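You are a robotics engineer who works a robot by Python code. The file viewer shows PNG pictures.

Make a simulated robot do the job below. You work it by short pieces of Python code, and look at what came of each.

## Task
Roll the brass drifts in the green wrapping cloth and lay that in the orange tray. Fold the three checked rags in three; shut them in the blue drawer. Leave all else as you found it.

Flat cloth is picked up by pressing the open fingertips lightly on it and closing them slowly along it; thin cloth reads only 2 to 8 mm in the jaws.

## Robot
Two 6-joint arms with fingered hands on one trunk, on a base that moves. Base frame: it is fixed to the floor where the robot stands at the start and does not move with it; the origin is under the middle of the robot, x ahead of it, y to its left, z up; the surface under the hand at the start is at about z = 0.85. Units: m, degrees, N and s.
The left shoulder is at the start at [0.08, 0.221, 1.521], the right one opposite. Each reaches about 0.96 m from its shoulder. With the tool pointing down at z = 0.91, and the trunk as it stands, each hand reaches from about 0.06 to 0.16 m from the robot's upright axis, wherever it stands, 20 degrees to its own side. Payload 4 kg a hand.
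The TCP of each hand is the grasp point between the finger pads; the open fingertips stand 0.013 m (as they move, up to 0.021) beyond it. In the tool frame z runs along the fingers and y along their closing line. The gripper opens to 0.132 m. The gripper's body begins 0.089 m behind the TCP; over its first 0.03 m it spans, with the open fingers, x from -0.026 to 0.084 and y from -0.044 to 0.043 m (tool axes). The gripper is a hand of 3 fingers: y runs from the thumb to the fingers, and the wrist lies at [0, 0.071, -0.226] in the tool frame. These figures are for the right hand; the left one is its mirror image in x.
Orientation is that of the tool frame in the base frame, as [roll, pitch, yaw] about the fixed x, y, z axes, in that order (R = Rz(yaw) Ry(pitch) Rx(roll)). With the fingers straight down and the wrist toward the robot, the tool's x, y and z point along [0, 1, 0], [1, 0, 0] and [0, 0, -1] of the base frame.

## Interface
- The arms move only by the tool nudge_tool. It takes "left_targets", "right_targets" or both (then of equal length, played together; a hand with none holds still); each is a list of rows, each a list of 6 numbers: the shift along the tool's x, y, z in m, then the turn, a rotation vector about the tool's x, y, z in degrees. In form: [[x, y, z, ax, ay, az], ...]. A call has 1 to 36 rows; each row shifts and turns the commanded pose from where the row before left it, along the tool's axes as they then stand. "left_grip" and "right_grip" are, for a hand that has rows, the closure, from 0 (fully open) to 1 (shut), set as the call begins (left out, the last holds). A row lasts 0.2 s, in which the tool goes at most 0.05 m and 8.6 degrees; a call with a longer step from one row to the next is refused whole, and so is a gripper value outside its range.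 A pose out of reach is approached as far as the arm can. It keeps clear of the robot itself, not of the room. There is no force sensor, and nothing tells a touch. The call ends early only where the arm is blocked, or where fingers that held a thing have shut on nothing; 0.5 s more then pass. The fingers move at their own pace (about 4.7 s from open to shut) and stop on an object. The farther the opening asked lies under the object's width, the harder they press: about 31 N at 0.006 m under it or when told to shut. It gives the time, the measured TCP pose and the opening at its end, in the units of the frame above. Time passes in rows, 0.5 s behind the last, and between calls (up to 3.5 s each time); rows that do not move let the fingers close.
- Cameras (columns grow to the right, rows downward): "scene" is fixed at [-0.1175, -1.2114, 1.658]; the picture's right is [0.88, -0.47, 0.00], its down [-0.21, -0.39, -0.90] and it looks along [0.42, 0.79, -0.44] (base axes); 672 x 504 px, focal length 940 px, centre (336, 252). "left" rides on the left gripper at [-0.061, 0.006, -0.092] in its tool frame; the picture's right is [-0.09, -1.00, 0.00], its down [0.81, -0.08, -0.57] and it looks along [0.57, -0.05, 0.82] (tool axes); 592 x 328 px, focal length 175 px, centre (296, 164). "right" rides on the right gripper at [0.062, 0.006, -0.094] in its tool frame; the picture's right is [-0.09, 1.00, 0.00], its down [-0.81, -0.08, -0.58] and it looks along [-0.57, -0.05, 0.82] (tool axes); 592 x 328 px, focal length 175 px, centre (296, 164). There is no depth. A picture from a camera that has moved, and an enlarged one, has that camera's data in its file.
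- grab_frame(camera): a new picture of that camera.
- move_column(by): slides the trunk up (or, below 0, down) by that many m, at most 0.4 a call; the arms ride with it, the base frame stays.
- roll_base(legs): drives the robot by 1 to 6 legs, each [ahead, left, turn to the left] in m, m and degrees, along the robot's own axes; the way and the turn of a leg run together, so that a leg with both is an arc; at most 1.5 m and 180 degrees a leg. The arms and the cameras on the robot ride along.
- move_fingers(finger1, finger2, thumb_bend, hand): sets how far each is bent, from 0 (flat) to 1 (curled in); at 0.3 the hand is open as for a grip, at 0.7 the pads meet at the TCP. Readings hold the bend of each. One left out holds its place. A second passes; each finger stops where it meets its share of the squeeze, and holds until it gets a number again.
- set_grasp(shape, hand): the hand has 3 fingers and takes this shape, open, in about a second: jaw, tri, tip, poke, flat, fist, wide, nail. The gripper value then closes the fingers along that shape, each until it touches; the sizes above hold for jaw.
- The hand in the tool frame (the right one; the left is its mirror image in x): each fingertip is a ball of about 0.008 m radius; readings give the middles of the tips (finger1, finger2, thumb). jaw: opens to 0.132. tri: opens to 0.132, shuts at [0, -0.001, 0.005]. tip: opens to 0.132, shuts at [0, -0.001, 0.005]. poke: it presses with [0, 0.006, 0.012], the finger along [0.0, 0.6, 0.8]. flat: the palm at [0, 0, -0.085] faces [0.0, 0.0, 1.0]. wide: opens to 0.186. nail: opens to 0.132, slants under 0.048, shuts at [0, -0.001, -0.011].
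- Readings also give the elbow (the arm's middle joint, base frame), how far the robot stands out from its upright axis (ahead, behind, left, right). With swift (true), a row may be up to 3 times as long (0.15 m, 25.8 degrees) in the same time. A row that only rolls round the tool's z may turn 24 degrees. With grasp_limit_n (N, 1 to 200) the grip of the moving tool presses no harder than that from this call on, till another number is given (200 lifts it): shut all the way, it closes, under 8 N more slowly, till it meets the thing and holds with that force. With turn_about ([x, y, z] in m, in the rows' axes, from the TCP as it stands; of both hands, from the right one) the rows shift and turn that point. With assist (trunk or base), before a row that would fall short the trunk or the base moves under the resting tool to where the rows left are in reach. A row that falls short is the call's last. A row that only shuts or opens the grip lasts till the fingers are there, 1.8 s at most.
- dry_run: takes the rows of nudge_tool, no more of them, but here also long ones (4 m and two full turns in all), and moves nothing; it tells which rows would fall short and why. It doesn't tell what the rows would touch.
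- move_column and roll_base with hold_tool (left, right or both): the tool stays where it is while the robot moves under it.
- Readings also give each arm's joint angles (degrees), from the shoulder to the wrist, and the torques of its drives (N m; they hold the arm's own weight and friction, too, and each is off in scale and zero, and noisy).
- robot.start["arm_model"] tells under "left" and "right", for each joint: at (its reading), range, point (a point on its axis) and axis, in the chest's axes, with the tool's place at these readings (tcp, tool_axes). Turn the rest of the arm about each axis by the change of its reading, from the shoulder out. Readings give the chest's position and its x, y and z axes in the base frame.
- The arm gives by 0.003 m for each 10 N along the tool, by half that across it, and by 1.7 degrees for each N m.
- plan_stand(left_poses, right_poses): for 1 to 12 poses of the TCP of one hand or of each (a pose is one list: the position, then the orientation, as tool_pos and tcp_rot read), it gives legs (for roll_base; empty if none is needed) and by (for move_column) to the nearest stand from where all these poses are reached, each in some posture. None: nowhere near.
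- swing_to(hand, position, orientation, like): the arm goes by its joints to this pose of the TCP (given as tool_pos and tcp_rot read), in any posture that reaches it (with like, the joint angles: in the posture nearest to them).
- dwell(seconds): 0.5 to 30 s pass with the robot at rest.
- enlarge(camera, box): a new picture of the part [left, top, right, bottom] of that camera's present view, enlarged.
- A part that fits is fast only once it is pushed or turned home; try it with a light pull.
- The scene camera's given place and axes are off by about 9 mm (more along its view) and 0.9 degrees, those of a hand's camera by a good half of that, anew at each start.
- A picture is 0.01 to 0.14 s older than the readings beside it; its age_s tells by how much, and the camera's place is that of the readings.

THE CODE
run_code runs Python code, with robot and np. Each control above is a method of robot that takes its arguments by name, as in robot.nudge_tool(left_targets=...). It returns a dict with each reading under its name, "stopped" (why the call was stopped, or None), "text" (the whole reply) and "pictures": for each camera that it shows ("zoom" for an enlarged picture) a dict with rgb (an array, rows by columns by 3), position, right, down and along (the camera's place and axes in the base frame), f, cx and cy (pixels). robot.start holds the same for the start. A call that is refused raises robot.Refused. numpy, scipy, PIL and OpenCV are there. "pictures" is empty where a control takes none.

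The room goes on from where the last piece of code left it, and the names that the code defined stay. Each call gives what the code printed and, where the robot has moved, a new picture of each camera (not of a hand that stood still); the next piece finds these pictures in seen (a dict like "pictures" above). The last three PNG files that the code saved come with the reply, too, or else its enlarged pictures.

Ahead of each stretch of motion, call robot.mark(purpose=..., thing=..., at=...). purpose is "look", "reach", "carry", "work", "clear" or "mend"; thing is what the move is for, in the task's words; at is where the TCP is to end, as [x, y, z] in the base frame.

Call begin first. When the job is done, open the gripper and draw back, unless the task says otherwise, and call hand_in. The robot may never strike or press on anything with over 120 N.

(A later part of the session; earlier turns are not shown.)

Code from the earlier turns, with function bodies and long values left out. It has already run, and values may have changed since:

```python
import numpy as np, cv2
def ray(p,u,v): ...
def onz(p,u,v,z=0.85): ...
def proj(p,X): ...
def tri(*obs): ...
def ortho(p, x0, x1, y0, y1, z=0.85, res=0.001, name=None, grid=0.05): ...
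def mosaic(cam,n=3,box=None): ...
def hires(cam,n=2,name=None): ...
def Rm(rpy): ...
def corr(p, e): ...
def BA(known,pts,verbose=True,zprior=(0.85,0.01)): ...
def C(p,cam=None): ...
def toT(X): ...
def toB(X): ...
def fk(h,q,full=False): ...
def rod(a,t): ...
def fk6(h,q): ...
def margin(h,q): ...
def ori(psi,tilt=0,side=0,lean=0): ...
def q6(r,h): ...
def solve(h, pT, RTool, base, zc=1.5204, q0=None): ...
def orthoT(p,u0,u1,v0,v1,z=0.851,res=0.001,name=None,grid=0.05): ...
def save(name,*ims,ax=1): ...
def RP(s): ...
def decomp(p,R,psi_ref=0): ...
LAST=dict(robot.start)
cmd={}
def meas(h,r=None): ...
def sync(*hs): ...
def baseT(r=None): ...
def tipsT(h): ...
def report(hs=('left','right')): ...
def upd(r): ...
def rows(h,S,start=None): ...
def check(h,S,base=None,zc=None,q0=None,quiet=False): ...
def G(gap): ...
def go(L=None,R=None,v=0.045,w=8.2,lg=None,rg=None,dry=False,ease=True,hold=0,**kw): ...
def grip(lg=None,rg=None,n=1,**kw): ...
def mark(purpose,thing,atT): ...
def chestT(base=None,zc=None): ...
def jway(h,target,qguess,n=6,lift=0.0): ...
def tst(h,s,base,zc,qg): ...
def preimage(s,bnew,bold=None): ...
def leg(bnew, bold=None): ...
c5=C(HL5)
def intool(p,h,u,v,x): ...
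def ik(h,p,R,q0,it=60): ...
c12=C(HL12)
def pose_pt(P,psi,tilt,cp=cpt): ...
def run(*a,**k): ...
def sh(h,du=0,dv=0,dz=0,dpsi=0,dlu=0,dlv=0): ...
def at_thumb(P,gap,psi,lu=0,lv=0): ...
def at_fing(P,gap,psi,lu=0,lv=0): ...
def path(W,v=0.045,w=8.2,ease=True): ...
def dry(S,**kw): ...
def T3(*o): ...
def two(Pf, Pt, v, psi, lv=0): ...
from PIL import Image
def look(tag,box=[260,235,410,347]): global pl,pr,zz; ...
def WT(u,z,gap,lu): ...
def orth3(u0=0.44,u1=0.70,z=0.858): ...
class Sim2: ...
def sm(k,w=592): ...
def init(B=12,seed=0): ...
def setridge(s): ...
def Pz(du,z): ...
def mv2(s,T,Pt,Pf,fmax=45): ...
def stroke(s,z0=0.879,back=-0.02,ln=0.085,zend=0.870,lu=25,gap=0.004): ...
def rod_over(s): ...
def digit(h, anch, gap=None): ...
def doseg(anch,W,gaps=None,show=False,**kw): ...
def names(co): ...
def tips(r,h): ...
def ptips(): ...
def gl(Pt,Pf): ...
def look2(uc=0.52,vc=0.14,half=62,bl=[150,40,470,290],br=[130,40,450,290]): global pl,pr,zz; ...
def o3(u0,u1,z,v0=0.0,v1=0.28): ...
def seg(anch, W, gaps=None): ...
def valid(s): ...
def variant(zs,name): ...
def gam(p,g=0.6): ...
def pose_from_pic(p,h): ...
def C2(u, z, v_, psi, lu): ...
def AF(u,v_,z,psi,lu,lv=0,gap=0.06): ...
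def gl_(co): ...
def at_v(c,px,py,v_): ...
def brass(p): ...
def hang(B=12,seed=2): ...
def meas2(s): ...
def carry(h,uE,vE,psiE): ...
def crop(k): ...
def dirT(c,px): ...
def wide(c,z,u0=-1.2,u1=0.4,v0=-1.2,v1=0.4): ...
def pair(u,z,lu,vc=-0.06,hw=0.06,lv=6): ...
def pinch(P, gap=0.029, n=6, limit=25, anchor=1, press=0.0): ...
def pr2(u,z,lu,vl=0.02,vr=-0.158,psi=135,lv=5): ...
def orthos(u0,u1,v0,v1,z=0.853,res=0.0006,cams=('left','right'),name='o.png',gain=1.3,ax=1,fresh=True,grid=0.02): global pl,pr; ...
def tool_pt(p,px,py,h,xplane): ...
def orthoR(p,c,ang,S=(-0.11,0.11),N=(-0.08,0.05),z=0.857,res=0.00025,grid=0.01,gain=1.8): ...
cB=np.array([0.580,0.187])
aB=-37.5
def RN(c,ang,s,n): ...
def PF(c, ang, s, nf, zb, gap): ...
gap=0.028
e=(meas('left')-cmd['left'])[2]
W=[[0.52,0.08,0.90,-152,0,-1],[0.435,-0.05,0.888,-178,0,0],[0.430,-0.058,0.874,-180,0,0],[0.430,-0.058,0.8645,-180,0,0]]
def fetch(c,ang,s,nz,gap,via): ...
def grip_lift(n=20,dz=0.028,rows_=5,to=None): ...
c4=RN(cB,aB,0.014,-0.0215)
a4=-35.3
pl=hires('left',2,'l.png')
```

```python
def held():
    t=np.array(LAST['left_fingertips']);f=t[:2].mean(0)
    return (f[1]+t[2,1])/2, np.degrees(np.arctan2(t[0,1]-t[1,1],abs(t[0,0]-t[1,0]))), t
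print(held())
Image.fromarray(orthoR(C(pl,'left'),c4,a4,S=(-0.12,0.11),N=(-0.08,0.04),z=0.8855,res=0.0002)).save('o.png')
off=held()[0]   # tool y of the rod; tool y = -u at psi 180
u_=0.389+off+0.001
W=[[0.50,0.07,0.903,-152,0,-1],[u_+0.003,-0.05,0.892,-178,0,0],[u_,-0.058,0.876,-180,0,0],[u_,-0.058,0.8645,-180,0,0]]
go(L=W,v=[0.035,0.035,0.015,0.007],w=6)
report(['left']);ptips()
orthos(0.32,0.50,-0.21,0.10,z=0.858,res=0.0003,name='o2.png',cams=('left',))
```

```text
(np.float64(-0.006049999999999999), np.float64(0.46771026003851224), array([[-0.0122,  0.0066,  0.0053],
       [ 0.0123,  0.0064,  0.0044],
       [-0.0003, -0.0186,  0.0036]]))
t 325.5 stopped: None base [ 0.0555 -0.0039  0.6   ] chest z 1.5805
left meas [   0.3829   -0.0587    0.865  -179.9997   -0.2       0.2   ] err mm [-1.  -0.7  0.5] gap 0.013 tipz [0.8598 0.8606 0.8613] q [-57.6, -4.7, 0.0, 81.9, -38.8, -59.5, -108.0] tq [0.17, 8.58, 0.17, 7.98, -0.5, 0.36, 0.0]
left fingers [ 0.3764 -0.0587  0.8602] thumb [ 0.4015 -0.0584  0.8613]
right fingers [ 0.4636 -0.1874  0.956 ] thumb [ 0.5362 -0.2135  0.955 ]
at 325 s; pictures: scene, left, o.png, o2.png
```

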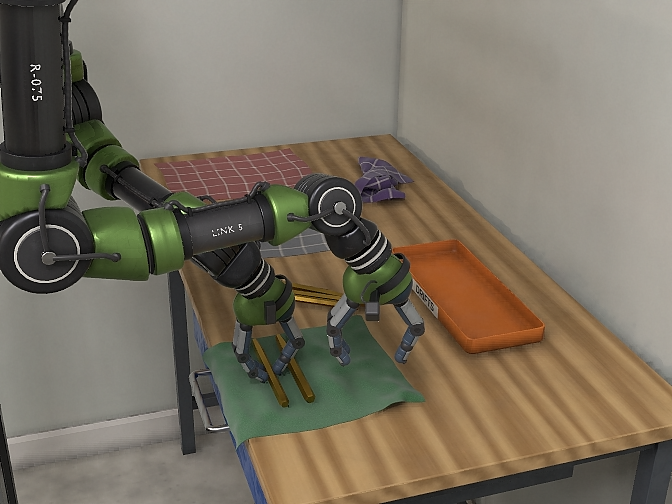

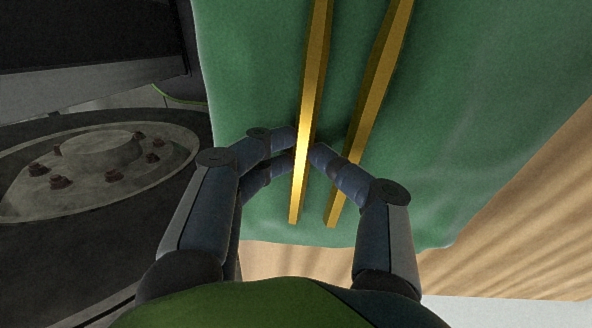

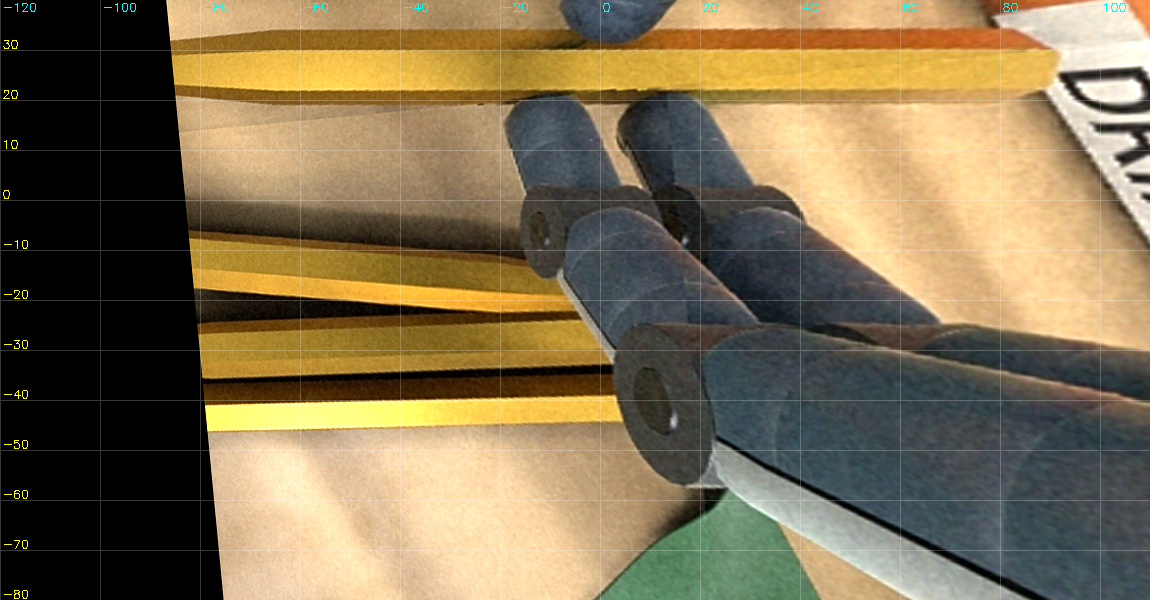

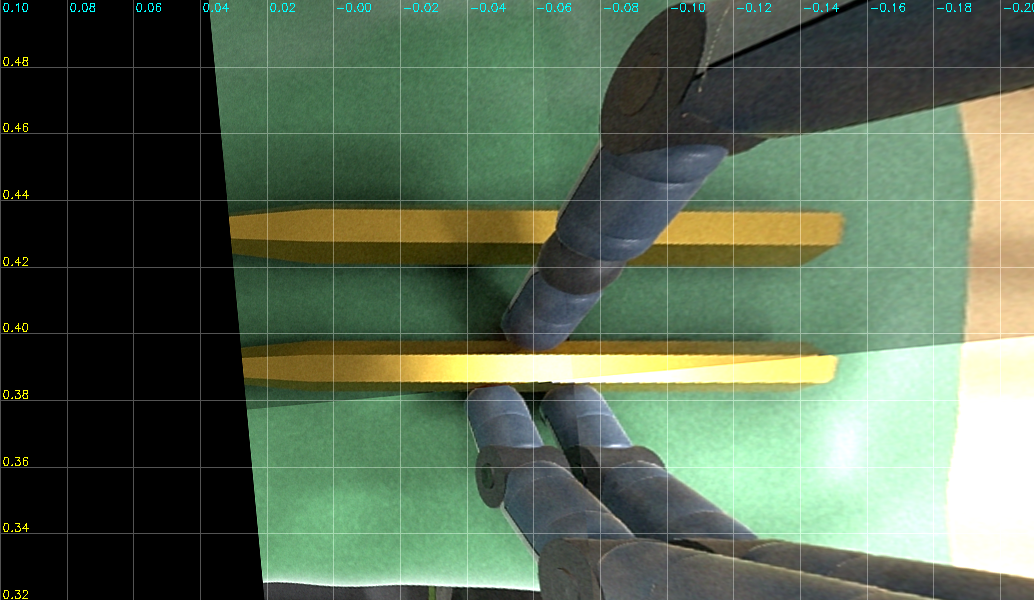

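```python
c3=RN(cB,aB,-0.058,-0.0446);a3=-40.0
fetch(c3,a3,0,[(-0.0100,0.886),(-0.0100,0.8675),(-0.005,0.8648),(0.003,0.8632)],0.025,[[0.45,0.06,0.912,-158,0,0]])
pl=hires('left',2,'l.png')
Image.fromarray(orthoR(C(pl,'left'),c3,a3,S=(-0.09,0.13),N=(-0.06,0.05),z=0.856,res=0.0002)).save('o.png')
```

```text
t 330.0 stopped: None base [ 0.0556 -0.004   0.6   ] chest z 1.5806
left meas [   0.521     0.2041    0.8714 -129.8995   -0.3584    0.039 ] err mm [-0.9 -0.9  3.2] gap 0.0269 tipz [0.8666 0.8659 0.8677] q [-11.9, -2.0, 0.0, 80.2, -39.3, -63.1, -104.9] tq [2.24, 6.59, 0.15, 5.69, -0.62, 0.26, -0.11]
left fingers [0.5073 0.1879 0.8663] thumb [0.5354 0.2197 0.8677]
right fingers [ 0.4635 -0.1876  0.9559] thumb [ 0.5362 -0.2136  0.9549]
at 330 s; pictures: scene, left, l.png, o.png
```

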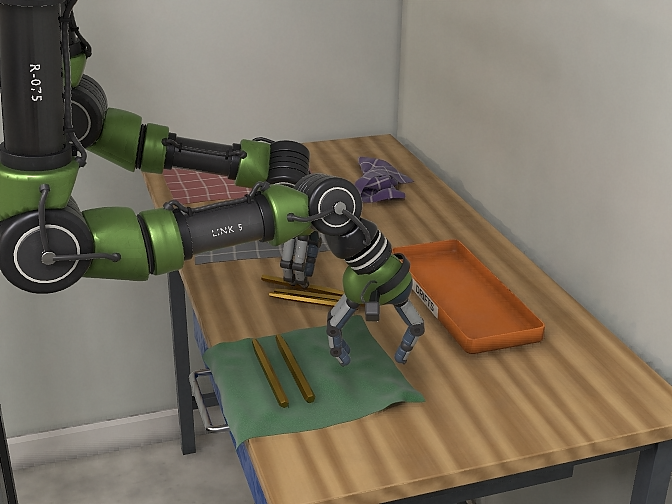

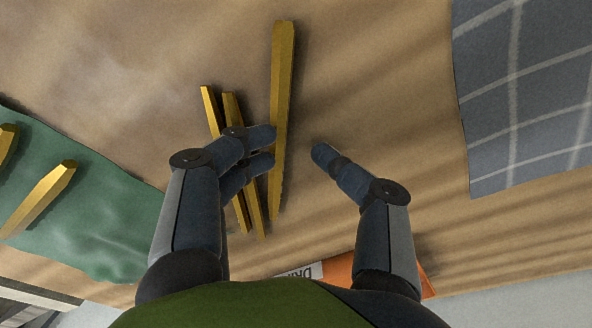

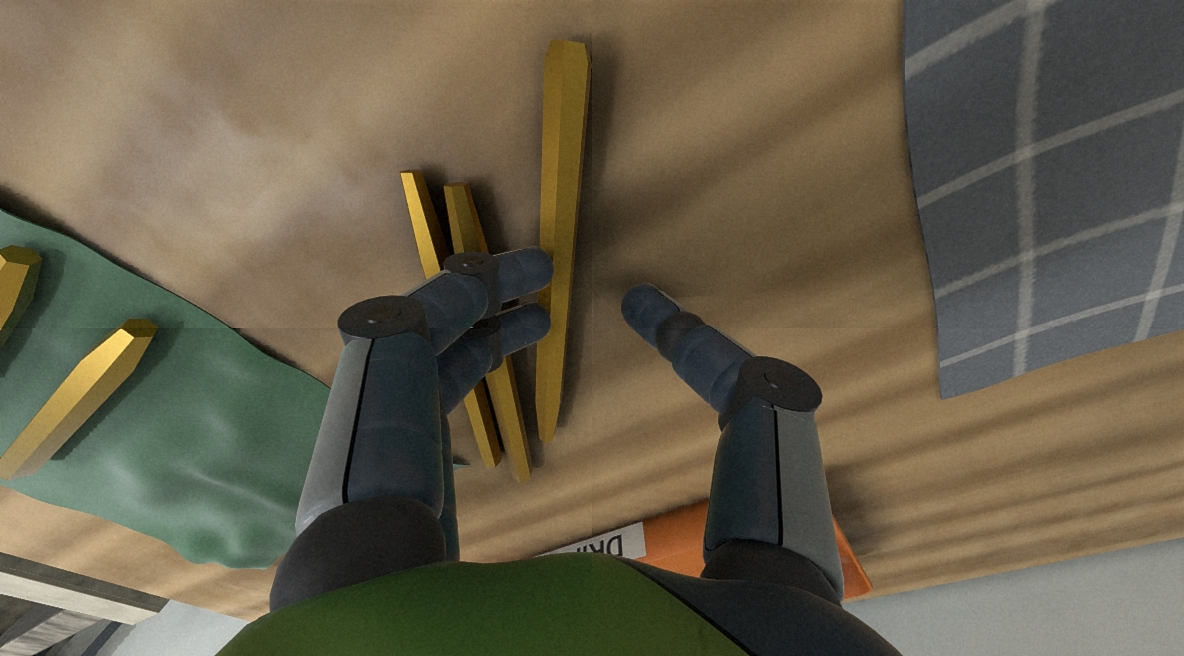

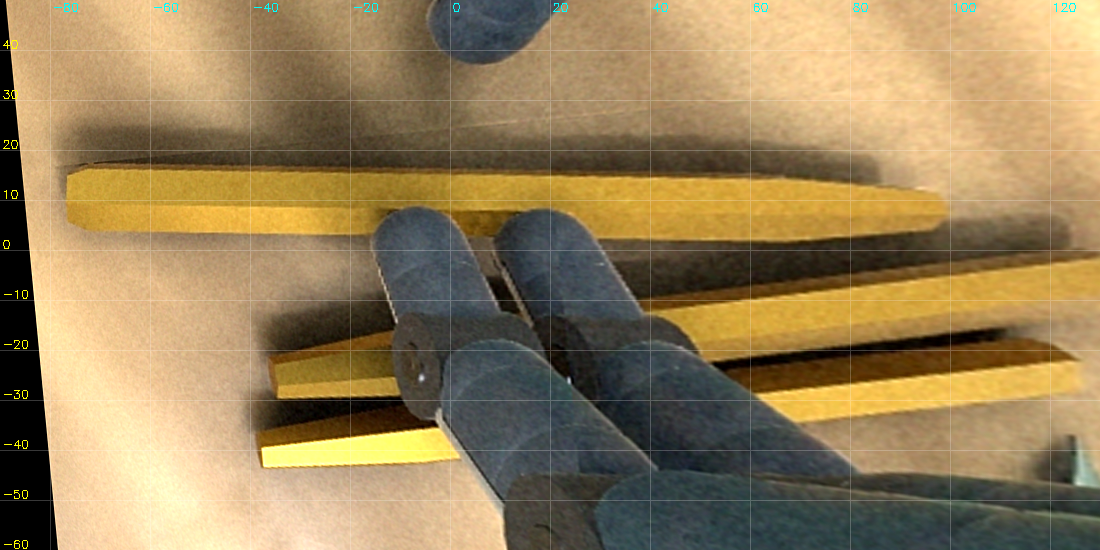

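```python
go(L=[PF(c3,a3,0.002,-0.003,0.8632,0.025),PF(c3,a3,0.002,-0.0035,0.8578,0.025)],v=[0.007,0.005])
report(['left']);ptips()
if (meas('left')-cmd['left'])[2]<0.004: grip_lift(to=[0.409,-0.05,0.875])
pl=hires('left',2,'l.png')
print(held())
Image.fromarray(orthoR(C(pl,'left'),c3,a3,S=(-0.07,0.15),N=(-0.06,0.05),z=0.856,res=0.0002)).save('o.png')
```

```text
t 331.2 stopped: None base [ 0.0556 -0.0039  0.6   ] chest z 1.5805
left meas [   0.5189    0.1988    0.8648 -130.       -0.2298    0.1928] err mm [-0.4  0.1  2. ] gap 0.0234 tipz [0.8589 0.8589 0.8612] q [-13.0, -1.9, 0.0, 79.0, -40.1, -62.8, -103.0] tq [1.01, 8.23, 0.25, 6.9, -0.34, 0.23, 0.04]
left fingers [0.5059 0.1834 0.8589] thumb [0.5332 0.2144 0.8612]
right fingers [ 0.4632 -0.1871  0.9563] thumb [ 0.5359 -0.2131  0.9553]
gap 0.0112
STOPPED stopped in row 5 (left hand): the held thing left the tool; the commanded pose is now the measured one time: 334.7
left_tool_pos: [0.5458, 0.1009, 0.8904]
left_tcp_rot: [-180.0, 0.3, -50.5]
left_finger_gap: 0.0
left_shape: jaw
left_bend: [0.72, 0.72, 0.69]
left_fingertips: [[-0.0126, 0.0032, 0.0043], [0.0121, 0.0039, 0.0047], [-0.0004, -0.0103, 0.0042]]
left_joint angles: [-13.1, -3.2, 0.0, 84.9, -38.8, -66.4, -106.2]
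left_joint torques: [0.97, 8.36, 0.4, 8.17, -0.26, 0.16, -0.05]
left_elbow: [0.18
Traceback (most recent call last):
  File "code181", line 3, in <module>
    if (meas('left')-cmd['left'])[2]<0.004: grip_lift(to=[0.409,-0.05,0.875])
                                            ~~~~~~~~~^^^^^^^^^^^^^^^^^^^^^^^^
  File "code178", line 13, in grip_lift
    go(L=[sh('left',dz=dz)],v=0.009)
    ~~^^^^^^^^^^^^^^^^^^^^^^^^^^^^^^
  File "code12", line 91, in go
    return run(S,lg,rg,dry,hold,**kw)
  File "code59", line 5, in run
    if r is not None and r['stopped']: raise RuntimeError('stopped: '+r['stopped'])
                                       ^^^^^^^^^^^^^^^^^^^^^^^^^^^^^^^^^^^^^^^^^^^^
RuntimeError: stopped: stopped in row 5 (left hand): the held thing left the tool; the commanded pose is now the measured one
at 335 s; pictures: scene, left
```

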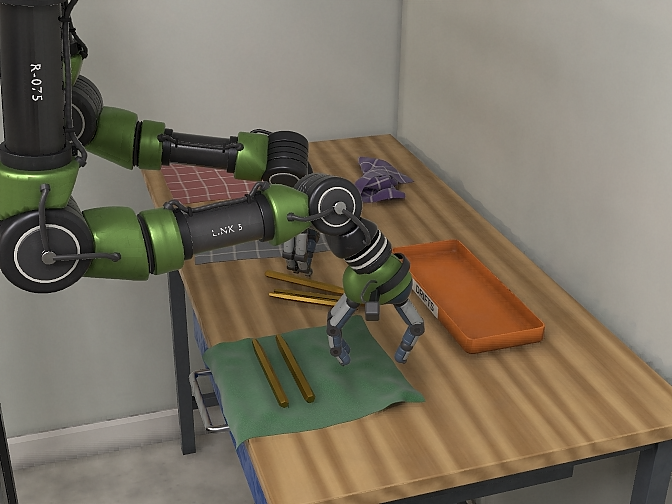

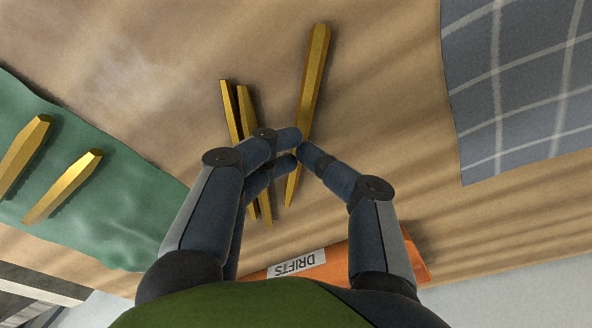

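```python
import linecache
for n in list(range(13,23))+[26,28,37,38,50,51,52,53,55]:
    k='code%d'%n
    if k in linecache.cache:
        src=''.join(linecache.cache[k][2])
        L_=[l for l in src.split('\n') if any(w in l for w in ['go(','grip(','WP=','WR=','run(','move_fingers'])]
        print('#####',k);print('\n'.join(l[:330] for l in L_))
sync()
pl=hires('left',2)
Image.fromarray(orthoR(C(pl,'left'),c3,a3,S=(-0.09,0.15),N=(-0.06,0.05),z=0.856,res=0.0002)).save('o.png')
```

```text
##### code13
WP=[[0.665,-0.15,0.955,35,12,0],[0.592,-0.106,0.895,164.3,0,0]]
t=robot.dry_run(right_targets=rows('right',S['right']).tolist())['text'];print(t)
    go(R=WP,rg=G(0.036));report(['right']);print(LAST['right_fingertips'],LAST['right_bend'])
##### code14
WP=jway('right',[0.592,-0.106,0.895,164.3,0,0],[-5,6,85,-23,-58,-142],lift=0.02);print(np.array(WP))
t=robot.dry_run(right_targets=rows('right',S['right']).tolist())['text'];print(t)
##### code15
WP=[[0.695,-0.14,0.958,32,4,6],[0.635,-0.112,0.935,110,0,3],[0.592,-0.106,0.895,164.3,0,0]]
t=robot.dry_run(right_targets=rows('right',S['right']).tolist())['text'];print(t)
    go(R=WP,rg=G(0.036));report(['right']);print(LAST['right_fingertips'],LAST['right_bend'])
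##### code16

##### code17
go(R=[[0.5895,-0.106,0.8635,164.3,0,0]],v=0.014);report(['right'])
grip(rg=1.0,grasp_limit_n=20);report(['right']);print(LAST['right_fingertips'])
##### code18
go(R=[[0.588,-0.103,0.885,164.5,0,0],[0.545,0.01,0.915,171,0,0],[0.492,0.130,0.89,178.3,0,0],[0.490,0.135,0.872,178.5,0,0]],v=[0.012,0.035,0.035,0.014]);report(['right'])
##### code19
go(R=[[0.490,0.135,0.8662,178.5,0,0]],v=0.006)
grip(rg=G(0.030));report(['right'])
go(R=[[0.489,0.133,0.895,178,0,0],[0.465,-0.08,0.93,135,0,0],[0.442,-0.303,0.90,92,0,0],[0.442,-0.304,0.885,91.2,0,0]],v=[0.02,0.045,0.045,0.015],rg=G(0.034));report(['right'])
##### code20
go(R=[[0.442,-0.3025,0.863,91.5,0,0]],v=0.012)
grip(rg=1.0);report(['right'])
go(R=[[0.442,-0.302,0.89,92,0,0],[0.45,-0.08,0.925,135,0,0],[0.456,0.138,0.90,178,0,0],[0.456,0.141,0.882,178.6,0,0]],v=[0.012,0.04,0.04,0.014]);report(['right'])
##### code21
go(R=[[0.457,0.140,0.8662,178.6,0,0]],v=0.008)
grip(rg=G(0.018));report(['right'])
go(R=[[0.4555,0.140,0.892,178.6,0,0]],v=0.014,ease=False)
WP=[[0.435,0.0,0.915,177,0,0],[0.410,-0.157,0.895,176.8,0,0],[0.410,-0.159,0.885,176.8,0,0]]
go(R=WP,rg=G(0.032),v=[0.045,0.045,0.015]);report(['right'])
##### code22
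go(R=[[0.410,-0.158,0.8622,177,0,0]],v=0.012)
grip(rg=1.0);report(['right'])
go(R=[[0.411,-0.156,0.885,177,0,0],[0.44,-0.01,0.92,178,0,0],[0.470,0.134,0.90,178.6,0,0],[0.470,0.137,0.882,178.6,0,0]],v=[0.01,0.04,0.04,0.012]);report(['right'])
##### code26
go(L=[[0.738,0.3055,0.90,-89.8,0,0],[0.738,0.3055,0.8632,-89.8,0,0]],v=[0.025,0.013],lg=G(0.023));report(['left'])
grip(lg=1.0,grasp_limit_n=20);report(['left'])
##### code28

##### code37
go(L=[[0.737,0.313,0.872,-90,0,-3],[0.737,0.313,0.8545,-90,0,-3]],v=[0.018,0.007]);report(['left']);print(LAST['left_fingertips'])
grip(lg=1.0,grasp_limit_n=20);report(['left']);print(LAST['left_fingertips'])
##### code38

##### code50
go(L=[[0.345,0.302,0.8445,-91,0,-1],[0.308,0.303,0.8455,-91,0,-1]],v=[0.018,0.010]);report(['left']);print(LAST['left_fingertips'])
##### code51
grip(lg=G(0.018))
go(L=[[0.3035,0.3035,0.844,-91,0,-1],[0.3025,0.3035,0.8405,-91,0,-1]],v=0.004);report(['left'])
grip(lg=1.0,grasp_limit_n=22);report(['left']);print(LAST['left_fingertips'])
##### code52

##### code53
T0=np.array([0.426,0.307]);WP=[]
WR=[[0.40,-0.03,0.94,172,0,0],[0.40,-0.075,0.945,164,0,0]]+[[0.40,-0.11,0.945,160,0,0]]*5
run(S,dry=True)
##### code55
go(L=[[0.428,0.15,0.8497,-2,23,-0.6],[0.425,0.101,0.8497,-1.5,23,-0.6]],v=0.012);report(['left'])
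at 335 s; pictures: o.png
```

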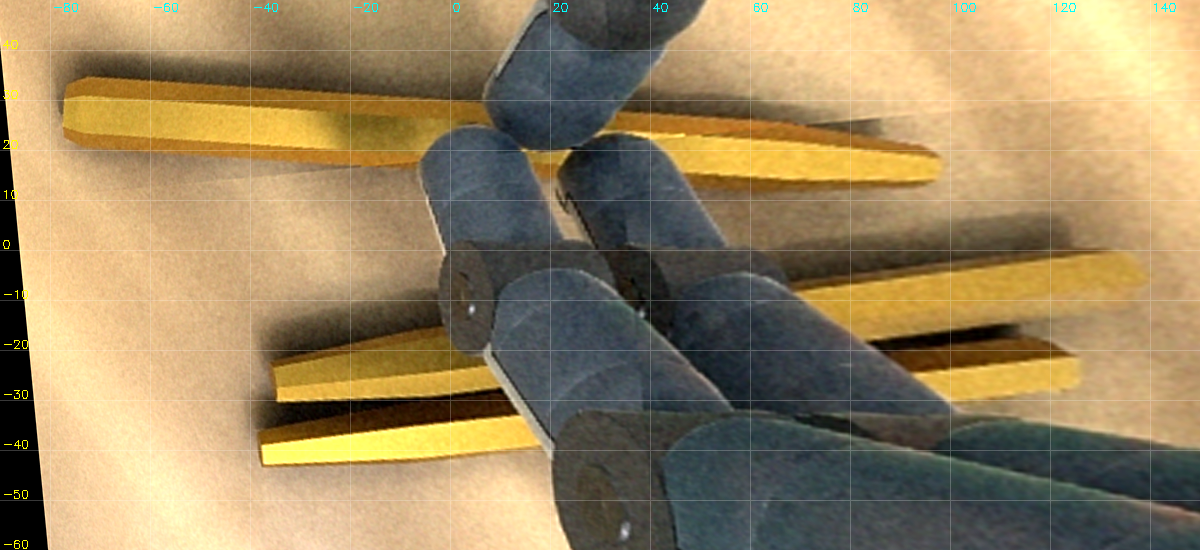

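```python
a=orthoR(c5,[0.738,0.3055],0.0,S=(-0.11,0.11),N=(-0.02,0.03),z=0.856,res=0.0002,gain=1.4)
b=orthoR(c5,[0.799,0.3605],-8.0,S=(-0.11,0.11),N=(-0.025,0.025),z=0.856,res=0.0002,gain=1.4)
c=orthoR(c12,[0.738,0.3125],0.0,S=(-0.11,0.11),N=(-0.025,0.025),z=0.856,res=0.0002,gain=1.4)
Image.fromarray(np.vstack([a,b,c])).save('o.png')
zz=robot.enlarge(camera='scene',box=[250,250,362,334])['pictures']['zoom'];Image.fromarray(zz['rgb']).save('s.png')
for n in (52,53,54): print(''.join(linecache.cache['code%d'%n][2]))
```

```text
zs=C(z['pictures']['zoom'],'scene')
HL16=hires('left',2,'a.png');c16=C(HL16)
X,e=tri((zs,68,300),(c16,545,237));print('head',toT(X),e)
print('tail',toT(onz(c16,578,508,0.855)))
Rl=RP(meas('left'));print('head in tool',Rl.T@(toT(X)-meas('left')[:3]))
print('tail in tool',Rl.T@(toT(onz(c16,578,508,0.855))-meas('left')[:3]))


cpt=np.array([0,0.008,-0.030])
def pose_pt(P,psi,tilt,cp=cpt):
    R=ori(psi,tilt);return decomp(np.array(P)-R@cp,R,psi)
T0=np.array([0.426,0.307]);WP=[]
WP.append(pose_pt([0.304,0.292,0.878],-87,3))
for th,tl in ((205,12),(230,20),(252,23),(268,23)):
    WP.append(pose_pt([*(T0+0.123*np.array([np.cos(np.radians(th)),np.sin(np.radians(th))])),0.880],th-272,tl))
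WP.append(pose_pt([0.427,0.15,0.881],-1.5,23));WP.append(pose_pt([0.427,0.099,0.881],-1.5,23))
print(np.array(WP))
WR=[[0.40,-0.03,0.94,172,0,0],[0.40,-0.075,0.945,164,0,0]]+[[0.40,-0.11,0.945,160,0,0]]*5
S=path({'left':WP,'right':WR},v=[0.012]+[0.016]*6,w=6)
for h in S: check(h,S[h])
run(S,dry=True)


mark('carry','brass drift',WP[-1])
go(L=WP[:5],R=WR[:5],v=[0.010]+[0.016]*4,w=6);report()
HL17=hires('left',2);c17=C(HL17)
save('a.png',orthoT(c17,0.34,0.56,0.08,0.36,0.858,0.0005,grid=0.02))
at 335 s; pictures: o.png, s.png
```

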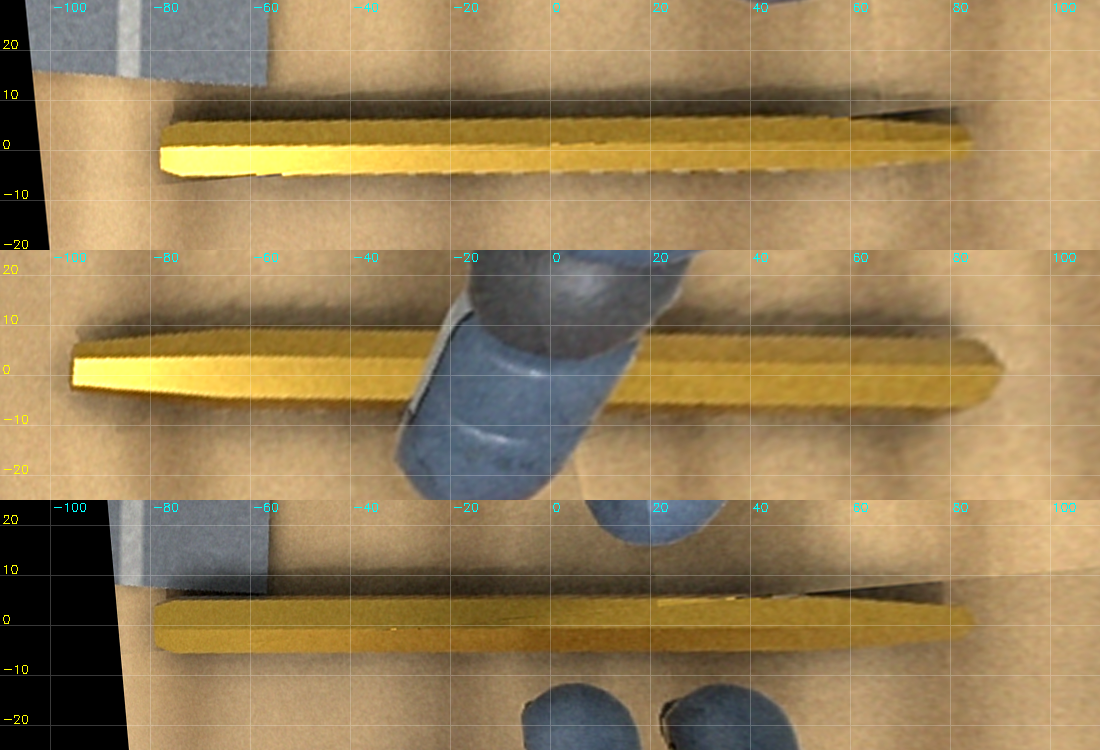

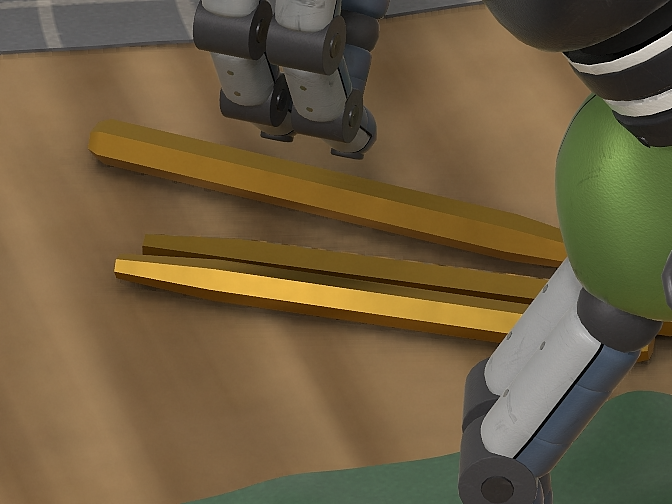

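```python
def PL(c,ang,z,t=3.0):
    p=ang-90;return [c[0],c[1],z,p,t*np.cos(np.radians(p)),t*np.sin(np.radians(p))]
c3b=RN(c3,a3,0.006,0.0225);a3b=-43.3
mark('mend','brass drifts',PL(c3b,a3b,0.862))
run({'left':np.array([PL(c3b,a3b,0.886,1.5),PL(c3b,a3b,0.882),PL(c3b,a3b,0.879),PL(c3b,a3b,0.876)])},lg=G(0.022))
go(L=[PL(c3b,a3b,0.8615)],v=0.006)
report(['left']);ptips()
run({'left':np.array([cmd['left']]*3)},lg=1.0,grasp_limit_n=12)
report(['left']);ptips();print(held())
z=robot.enlarge(camera='left',box=[220,110,370,200]);Image.fromarray(z['pictures']['zoom']['rgb']).save('b.png')
```

```text
t 337.0 stopped: None base [ 0.0555 -0.0039  0.6   ] chest z 1.5807
left meas [   0.5264    0.2009    0.8649 -133.2021   -1.5701   -1.8179] err mm [0.5 0.6 3.4] gap 0.0218 tipz [0.8607 0.8606 0.8597] q [-10.7, -0.8, 0.0, 78.2, -36.1, -60.1, -109.3] tq [-0.48, 6.63, 0.21, 4.43, 0.72, 0.36, 0.2]
left fingers [0.5134 0.1869 0.8606] thumb [0.5398 0.2143 0.8597]
right fingers [ 0.463  -0.187   0.9563] thumb [ 0.5357 -0.2131  0.9553]
t 338.5 stopped: None base [ 0.0556 -0.004   0.6   ] chest z 1.5805
left meas [   0.5275    0.2004    0.8641 -133.2      -1.8483   -1.9682] err mm [1.6 0.1 2.6] gap 0.0118 tipz [0.8594 0.8595 0.8608] q [-10.6, -0.6, 0.0, 78.0, -35.8, -60.2, -109.5] tq [0.54, 6.11, 0.24, 4.52, 0.35, -0.04, -0.09]
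left fingers [0.5199 0.1919 0.8594] thumb [0.5367 0.2099 0.8608]
right fingers [ 0.4633 -0.1872  0.9562] thumb [ 0.536  -0.2132  0.9552]
(np.float64(-0.0011000000000000003), np.float64(-1.9171345699624367), array([[-0.0117,  0.0108,  0.0052],
       [ 0.0122,  0.0116,  0.0052],
       [ 0.0002, -0.0134,  0.0027]]))
at 339 s; pictures: scene, left, b.png
```

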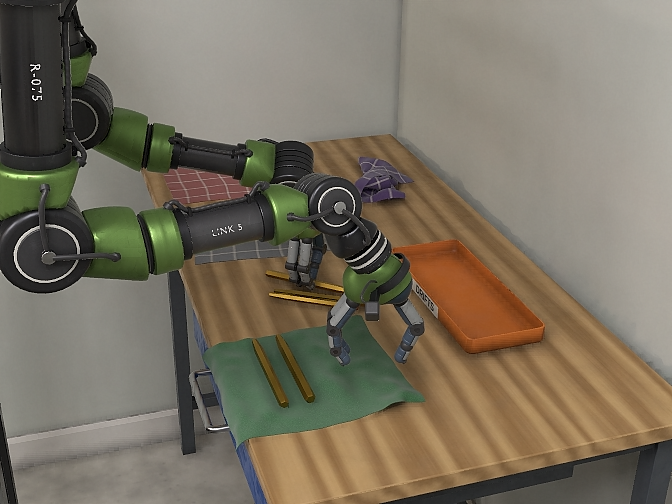

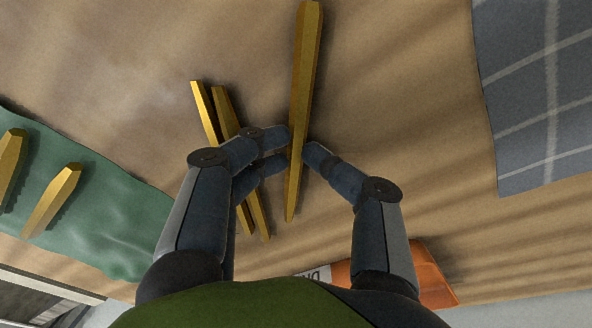

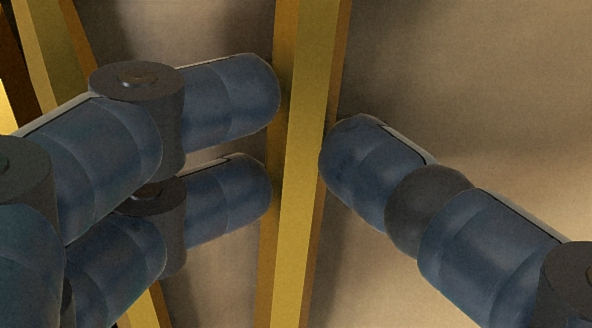

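```python
mark('carry','brass drifts',[0.409,-0.053,0.876])
go(L=[sh('left',dz=0.014)],v=0.006)
report(['left']);print(held())
z=robot.enlarge(camera='scene',box=[250,240,362,324]);Image.fromarray(z['pictures']['zoom']['rgb']).save('b.png')
```

```text
t 339.9 stopped: None base [ 0.0555 -0.0039  0.6   ] chest z 1.5805
left meas [   0.5262    0.2005    0.8758 -133.1974   -2.1265   -2.1185] err mm [0.3 0.2 0.3] gap 0.0017 tipz [0.8709 0.8709 0.8722] q [-10.5, -1.3, 0.0, 80.9, -34.8, -62.1, -111.2] tq [0.48, 8.01, 0.13, 7.84, -0.31, 0.19, -0.05]
(np.float64(-0.00065), np.float64(-0.460197167978695), array([[-0.0124,  0.0059,  0.0052],
       [ 0.0125,  0.0061,  0.0052],
       [ 0.    , -0.0073,  0.0032]]))
at 340 s; pictures: scene, left, b.png
```

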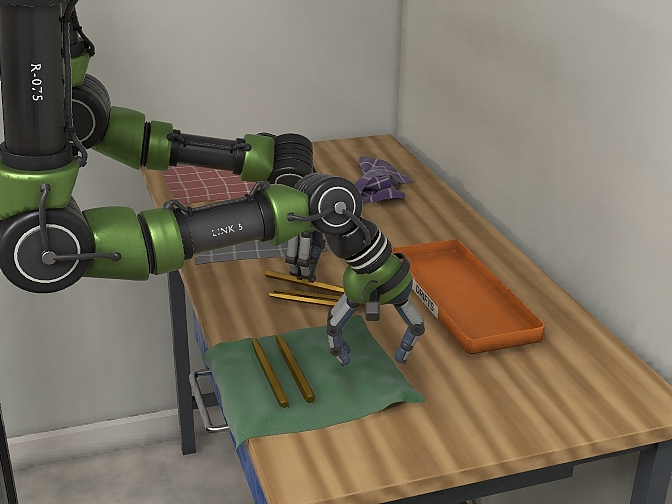

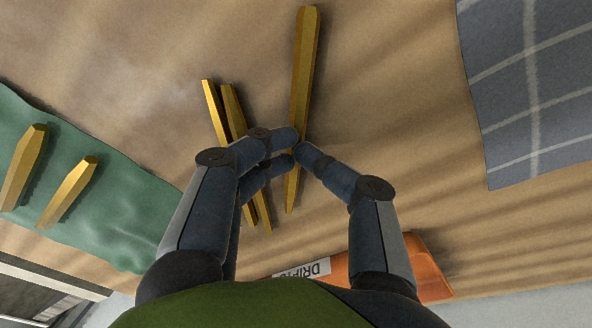

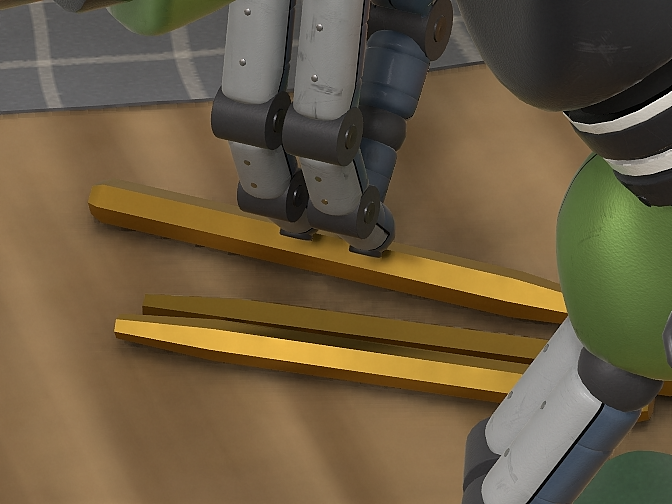

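```python
b=baseT();zc=LAST['chest position'][2]
for v_ in (0.14,0.17,0.19,0.21):
    print(v_,[ (lu,)+tst('left',[0.328,v_,0.861,-180,lu,0],b,zc,[-40,-20,100,-30,-40,-140]) for lu in (0,15,24)])
for v_ in (0.19,):
  for lv in (-8,-15,8):
    print(v_,lv,[ (lu,)+tst('left',[0.328,v_,0.861,-180,lu,lv],b,zc,[-40,-20,100,-30,-40,-140]) for lu in (0,15,24)])
for psi in (227,47,200):
    print('right',psi,tst('right',[0.526,0.2,0.863,psi,0,0],b,zc,[-50,10,60,-40,-60,-140] if psi>100 else [-40,30,40,-40,-90,30]))
print([j['range'] for j in robot.start['arm_model']['left']['joints']] if 'joints' in robot.start['arm_model']['left'] else robot.start['arm_model']['left'])
print(LAST['stands out'])
```

```text
0.14 [(0, 34, [-33, -32, 102, -32, -40, -128]), (15, 31, [-51, -35, 99, -66, -43, -87]), (24, 30, [-67, -36, 94, -77, -57, -68])]
0.17 [(0, 30, [-22, -33, 103, -25, -34, -142]), (15, 28, [-37, -38, 99, -69, -31, -92]), (24, 27, [-55, -39, 95, -84, -47, -67])]
0.19 [(0, 16, [-14, -34, 103, -16, -31, -156]), (15, 27, [-24, -39, 100, -68, -20, -100]), (24, 26, [-39, -40, 95, -94, -34, -66])]
0.21 [(0, -1, [-4, -35, 103, -5, -29, -173]), (15, 26, [-8, -40, 100, -47, -8, -129]), (24, 25, [-14, -41, 95, -127, -15, -46])]
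0.19 -8 [(0, -18, [1, -35, 103, 15, -29, -190]), (15, -59, [1, -40, 99, 56, -8, -231]), (24, -48, [1, -41, 95, -212, -12, 37])]
0.19 -15 [(0, -41, [14, -34, 101, 37, -36, -213]), (15, -84, [23, -39, 98, 75, -30, -256]), (24, 26, [36, -40, 93, -87, 41, -101])]
0.19 8 [(0, 33, [-27, -33, 102, -36, -40, -135]), (15, 29, [-42, -37, 99, -68, -41, -95]), (24, 28, [-59, -38, 94, -80, -55, -75])]
right 227 (-6, [-47, 28, 37, -1, -25, -178])
right 47 (-99, [-47, 41, 24, 1, -104, 1])
right 200 (30, [-51, 31, 32, -37, -33, -122])
{'at': [0.02, 36.61, 0.0, 56.75, 0.02, -104.59, -0.11], 'range': [[-107.0, 107.0], [-66.0, 124.0], [0.0, 0.0], [2.0, 147.0], [-164.0, 164.0], [-115.0, 115.0], [-172.0, 172.0]], 'point': [[0.0738, 0.2211, 0.104], [0.0742, 0.2211, 0.0004], [0.1416, 0.2211, -0.0897], [0.3293, 0.2212, -0.277], [0.4409, 0.2212, -0.3081], [0.673, 0.2213, -0.2935], [0.6597, 0.2213, -0.3623]], 'axis': [[-0.0038, 0.0002, 1.0], [0.0004, -1.0, 0.0002], [0.0, 0.0, 0.0], [0.0004, -1.0, 0.0002], [-0.998, -0.0004, -0.0625], [0.0004, -1.0, 0.0005], [0.191, 0.0005, 0.9816]], 'slides': [False, False, False, False, False, False, False], 'tcp': [0.7205, 0.221, -0.5252], 'tool_axes': [[0.0015, 1.0, -0.0009], [0.8747, -0.0009, 0.4847], [0.4847, -0.0015, -0.8747]]}
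[0.52, 0.29, 0.3, 0.3]
at 340 s; pictures: none, as the robot has not moved
```

```python
def PT(c,ang,s,nt,zb,gap): return at_thumb(np.r_[RN(c,ang,s,nt),zb],gap,ang-90)
c1=RN(c3,a3,0.048,-0.0312);a1=-34.4
print(c1)
gap=0.026
W=[sh('left',dz=0.010),PT(c1,a1,0,0.0065,0.882,gap),PT(c1,a1,0,0.0065,0.8665,gap),PT(c1,a1,0,0.001,0.8638,gap),PT(c1,a1,0,-0.005,0.8618,gap)]
mark('reach','brass drifts',W[-1])
go(L=W,v=[0.01,0.02,0.01,0.005,0.005],lg=G(gap),grasp_limit_n=6)
report(['left']);ptips()
pl=hires('left',2)
Image.fromarray(orthoR(C(pl,'left'),c1,a1,S=(-0.10,0.11),N=(-0.06,0.06),z=0.855,res=0.0002)).save('o.png')
```

```text
[0.5235 0.1322]
t 342.7 stopped: None base [ 0.0556 -0.0039  0.6   ] chest z 1.5806
left meas [   0.5104    0.111     0.8716 -124.1       0.5046    0.7453] err mm [2.1 1.1 5.8] gap 0.0274 tipz [0.8659 0.866  0.8667] q [-27.3, 2.2, 0.0, 75.3, -42.1, -75.9, -87.1] tq [-2.13, 4.41, 0.14, 3.22, 1.89, 0.56, 0.16]
left fingers [0.4984 0.0936 0.8659] thumb [0.5238 0.1315 0.8667]
right fingers [ 0.4633 -0.1868  0.9561] thumb [ 0.5359 -0.2128  0.9551]
at 343 s; pictures: scene, left, o.png
```

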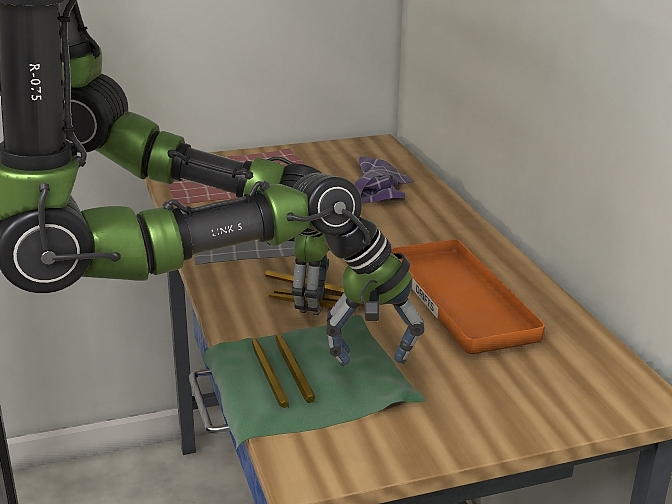

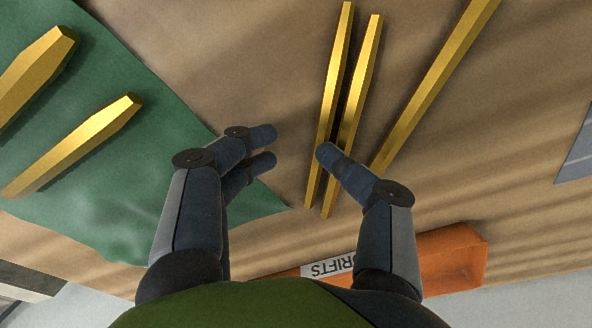

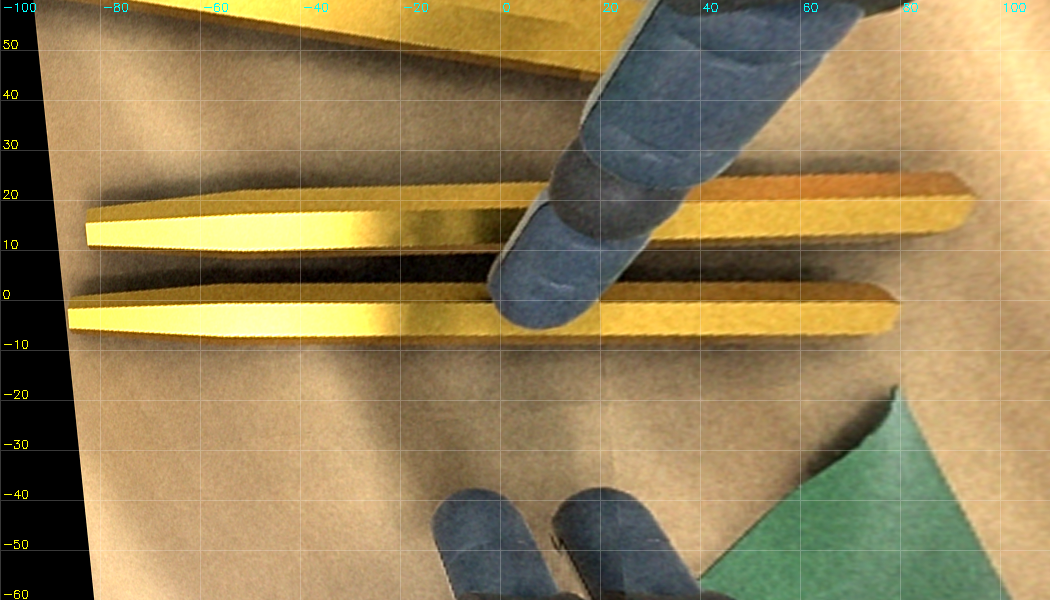

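```python
W=[PT(c1,a1,0,0.000,0.8680,gap),PT(c1,a1,0,0.0065,0.8672,gap),PT(c1,a1,0,0.0060,0.8648,gap),PT(c1,a1,0,0.000,0.8642,gap),PT(c1,a1,0,-0.007,0.8625,gap)]
go(L=W,v=[0.007,0.007,0.003,0.005,0.005])
report(['left']);ptips()
pl=hires('left',2)
Image.fromarray(orthoR(C(pl,'left'),c1,a1,S=(-0.10,0.11),N=(-0.06,0.06),z=0.855,res=0.0002)).save('o.png')
```

```text
t 344.7 stopped: None base [ 0.0555 -0.0039  0.6   ] chest z 1.5806
left meas [   0.5093    0.1093    0.8711 -124.2006    0.3108    0.6352] err mm [2.1 1.1 4.6] gap 0.0274 tipz [0.8655 0.8655 0.8681] q [-27.5, 2.2, 0.0, 75.3, -41.9, -76.0, -87.0] tq [-1.32, 5.25, 0.04, 2.96, 1.48, 0.46, 0.12]
left fingers [0.4972 0.092  0.8655] thumb [0.5236 0.1292 0.8681]
right fingers [ 0.4634 -0.187   0.9561] thumb [ 0.5361 -0.213   0.9551]
at 345 s; pictures: scene, o.png
```

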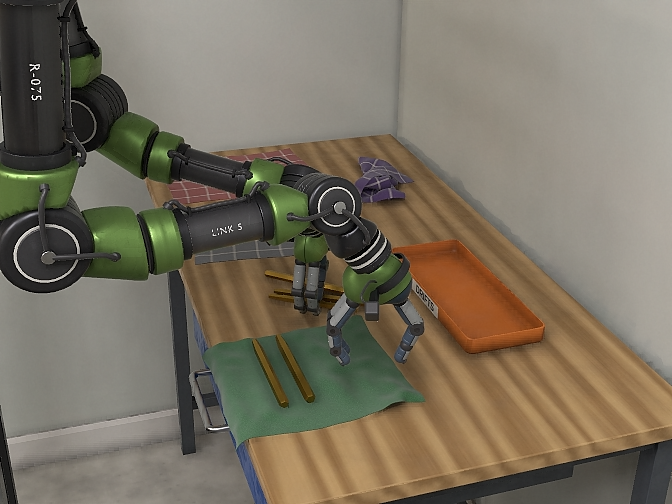

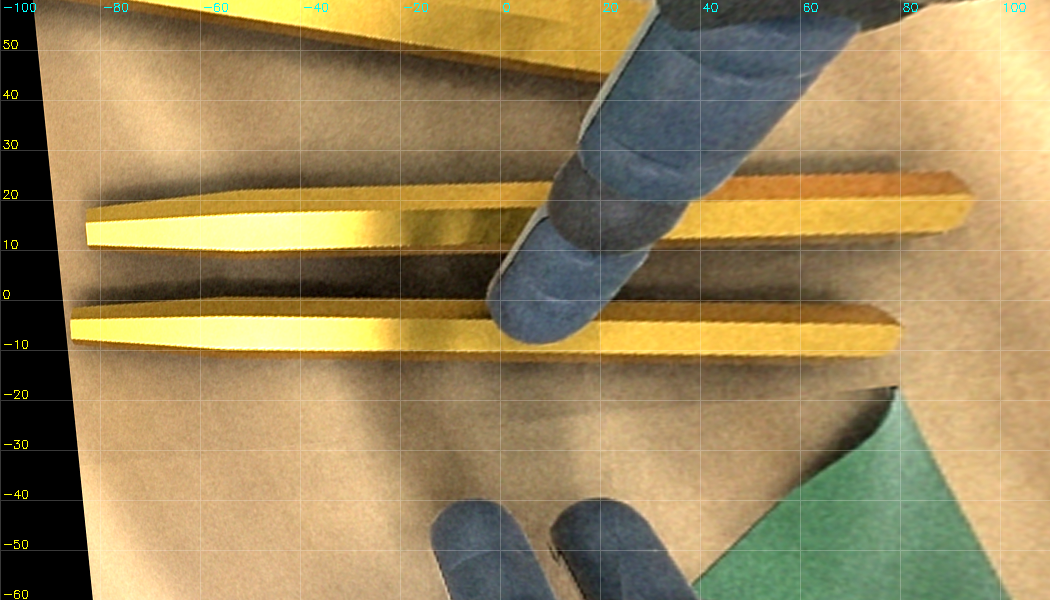

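```python
W=[PT(c1,a1,-0.008,-0.016,0.8638,gap),PT(c1,a1,-0.008,-0.010,0.8680,gap),PT(c1,a1,-0.008,0.000,0.8660,gap),PT(c1,a1,-0.008,0.000,0.8585,gap)]
go(L=W,v=[0.006,0.007,0.007,0.005])
report(['left']);ptips()
pl=hires('left',2)
Image.fromarray(orthoR(C(pl,'left'),c1,a1,S=(-0.11,0.11),N=(-0.07,0.05),z=0.855,res=0.0002)).save('o.png')
```

```text
t 346.9 stopped: None base [ 0.0555 -0.0039  0.6   ] chest z 1.5806
left meas [   0.5045    0.1187    0.8643 -124.2002    0.0297    0.2216] err mm [-0.   0.2  1.8] gap 0.0254 tipz [0.8588 0.8589 0.8611] q [-26.2, 1.1, 0.0, 75.4, -41.5, -74.4, -87.6] tq [1.36, 8.11, 0.44, 5.91, -0.17, 0.25, 0.0]
left fingers [0.4924 0.1013 0.8589] thumb [0.5153 0.1359 0.8611]
right fingers [ 0.4632 -0.1874  0.9562] thumb [ 0.5358 -0.2135  0.9552]
at 347 s; pictures: scene, left, o.png
```

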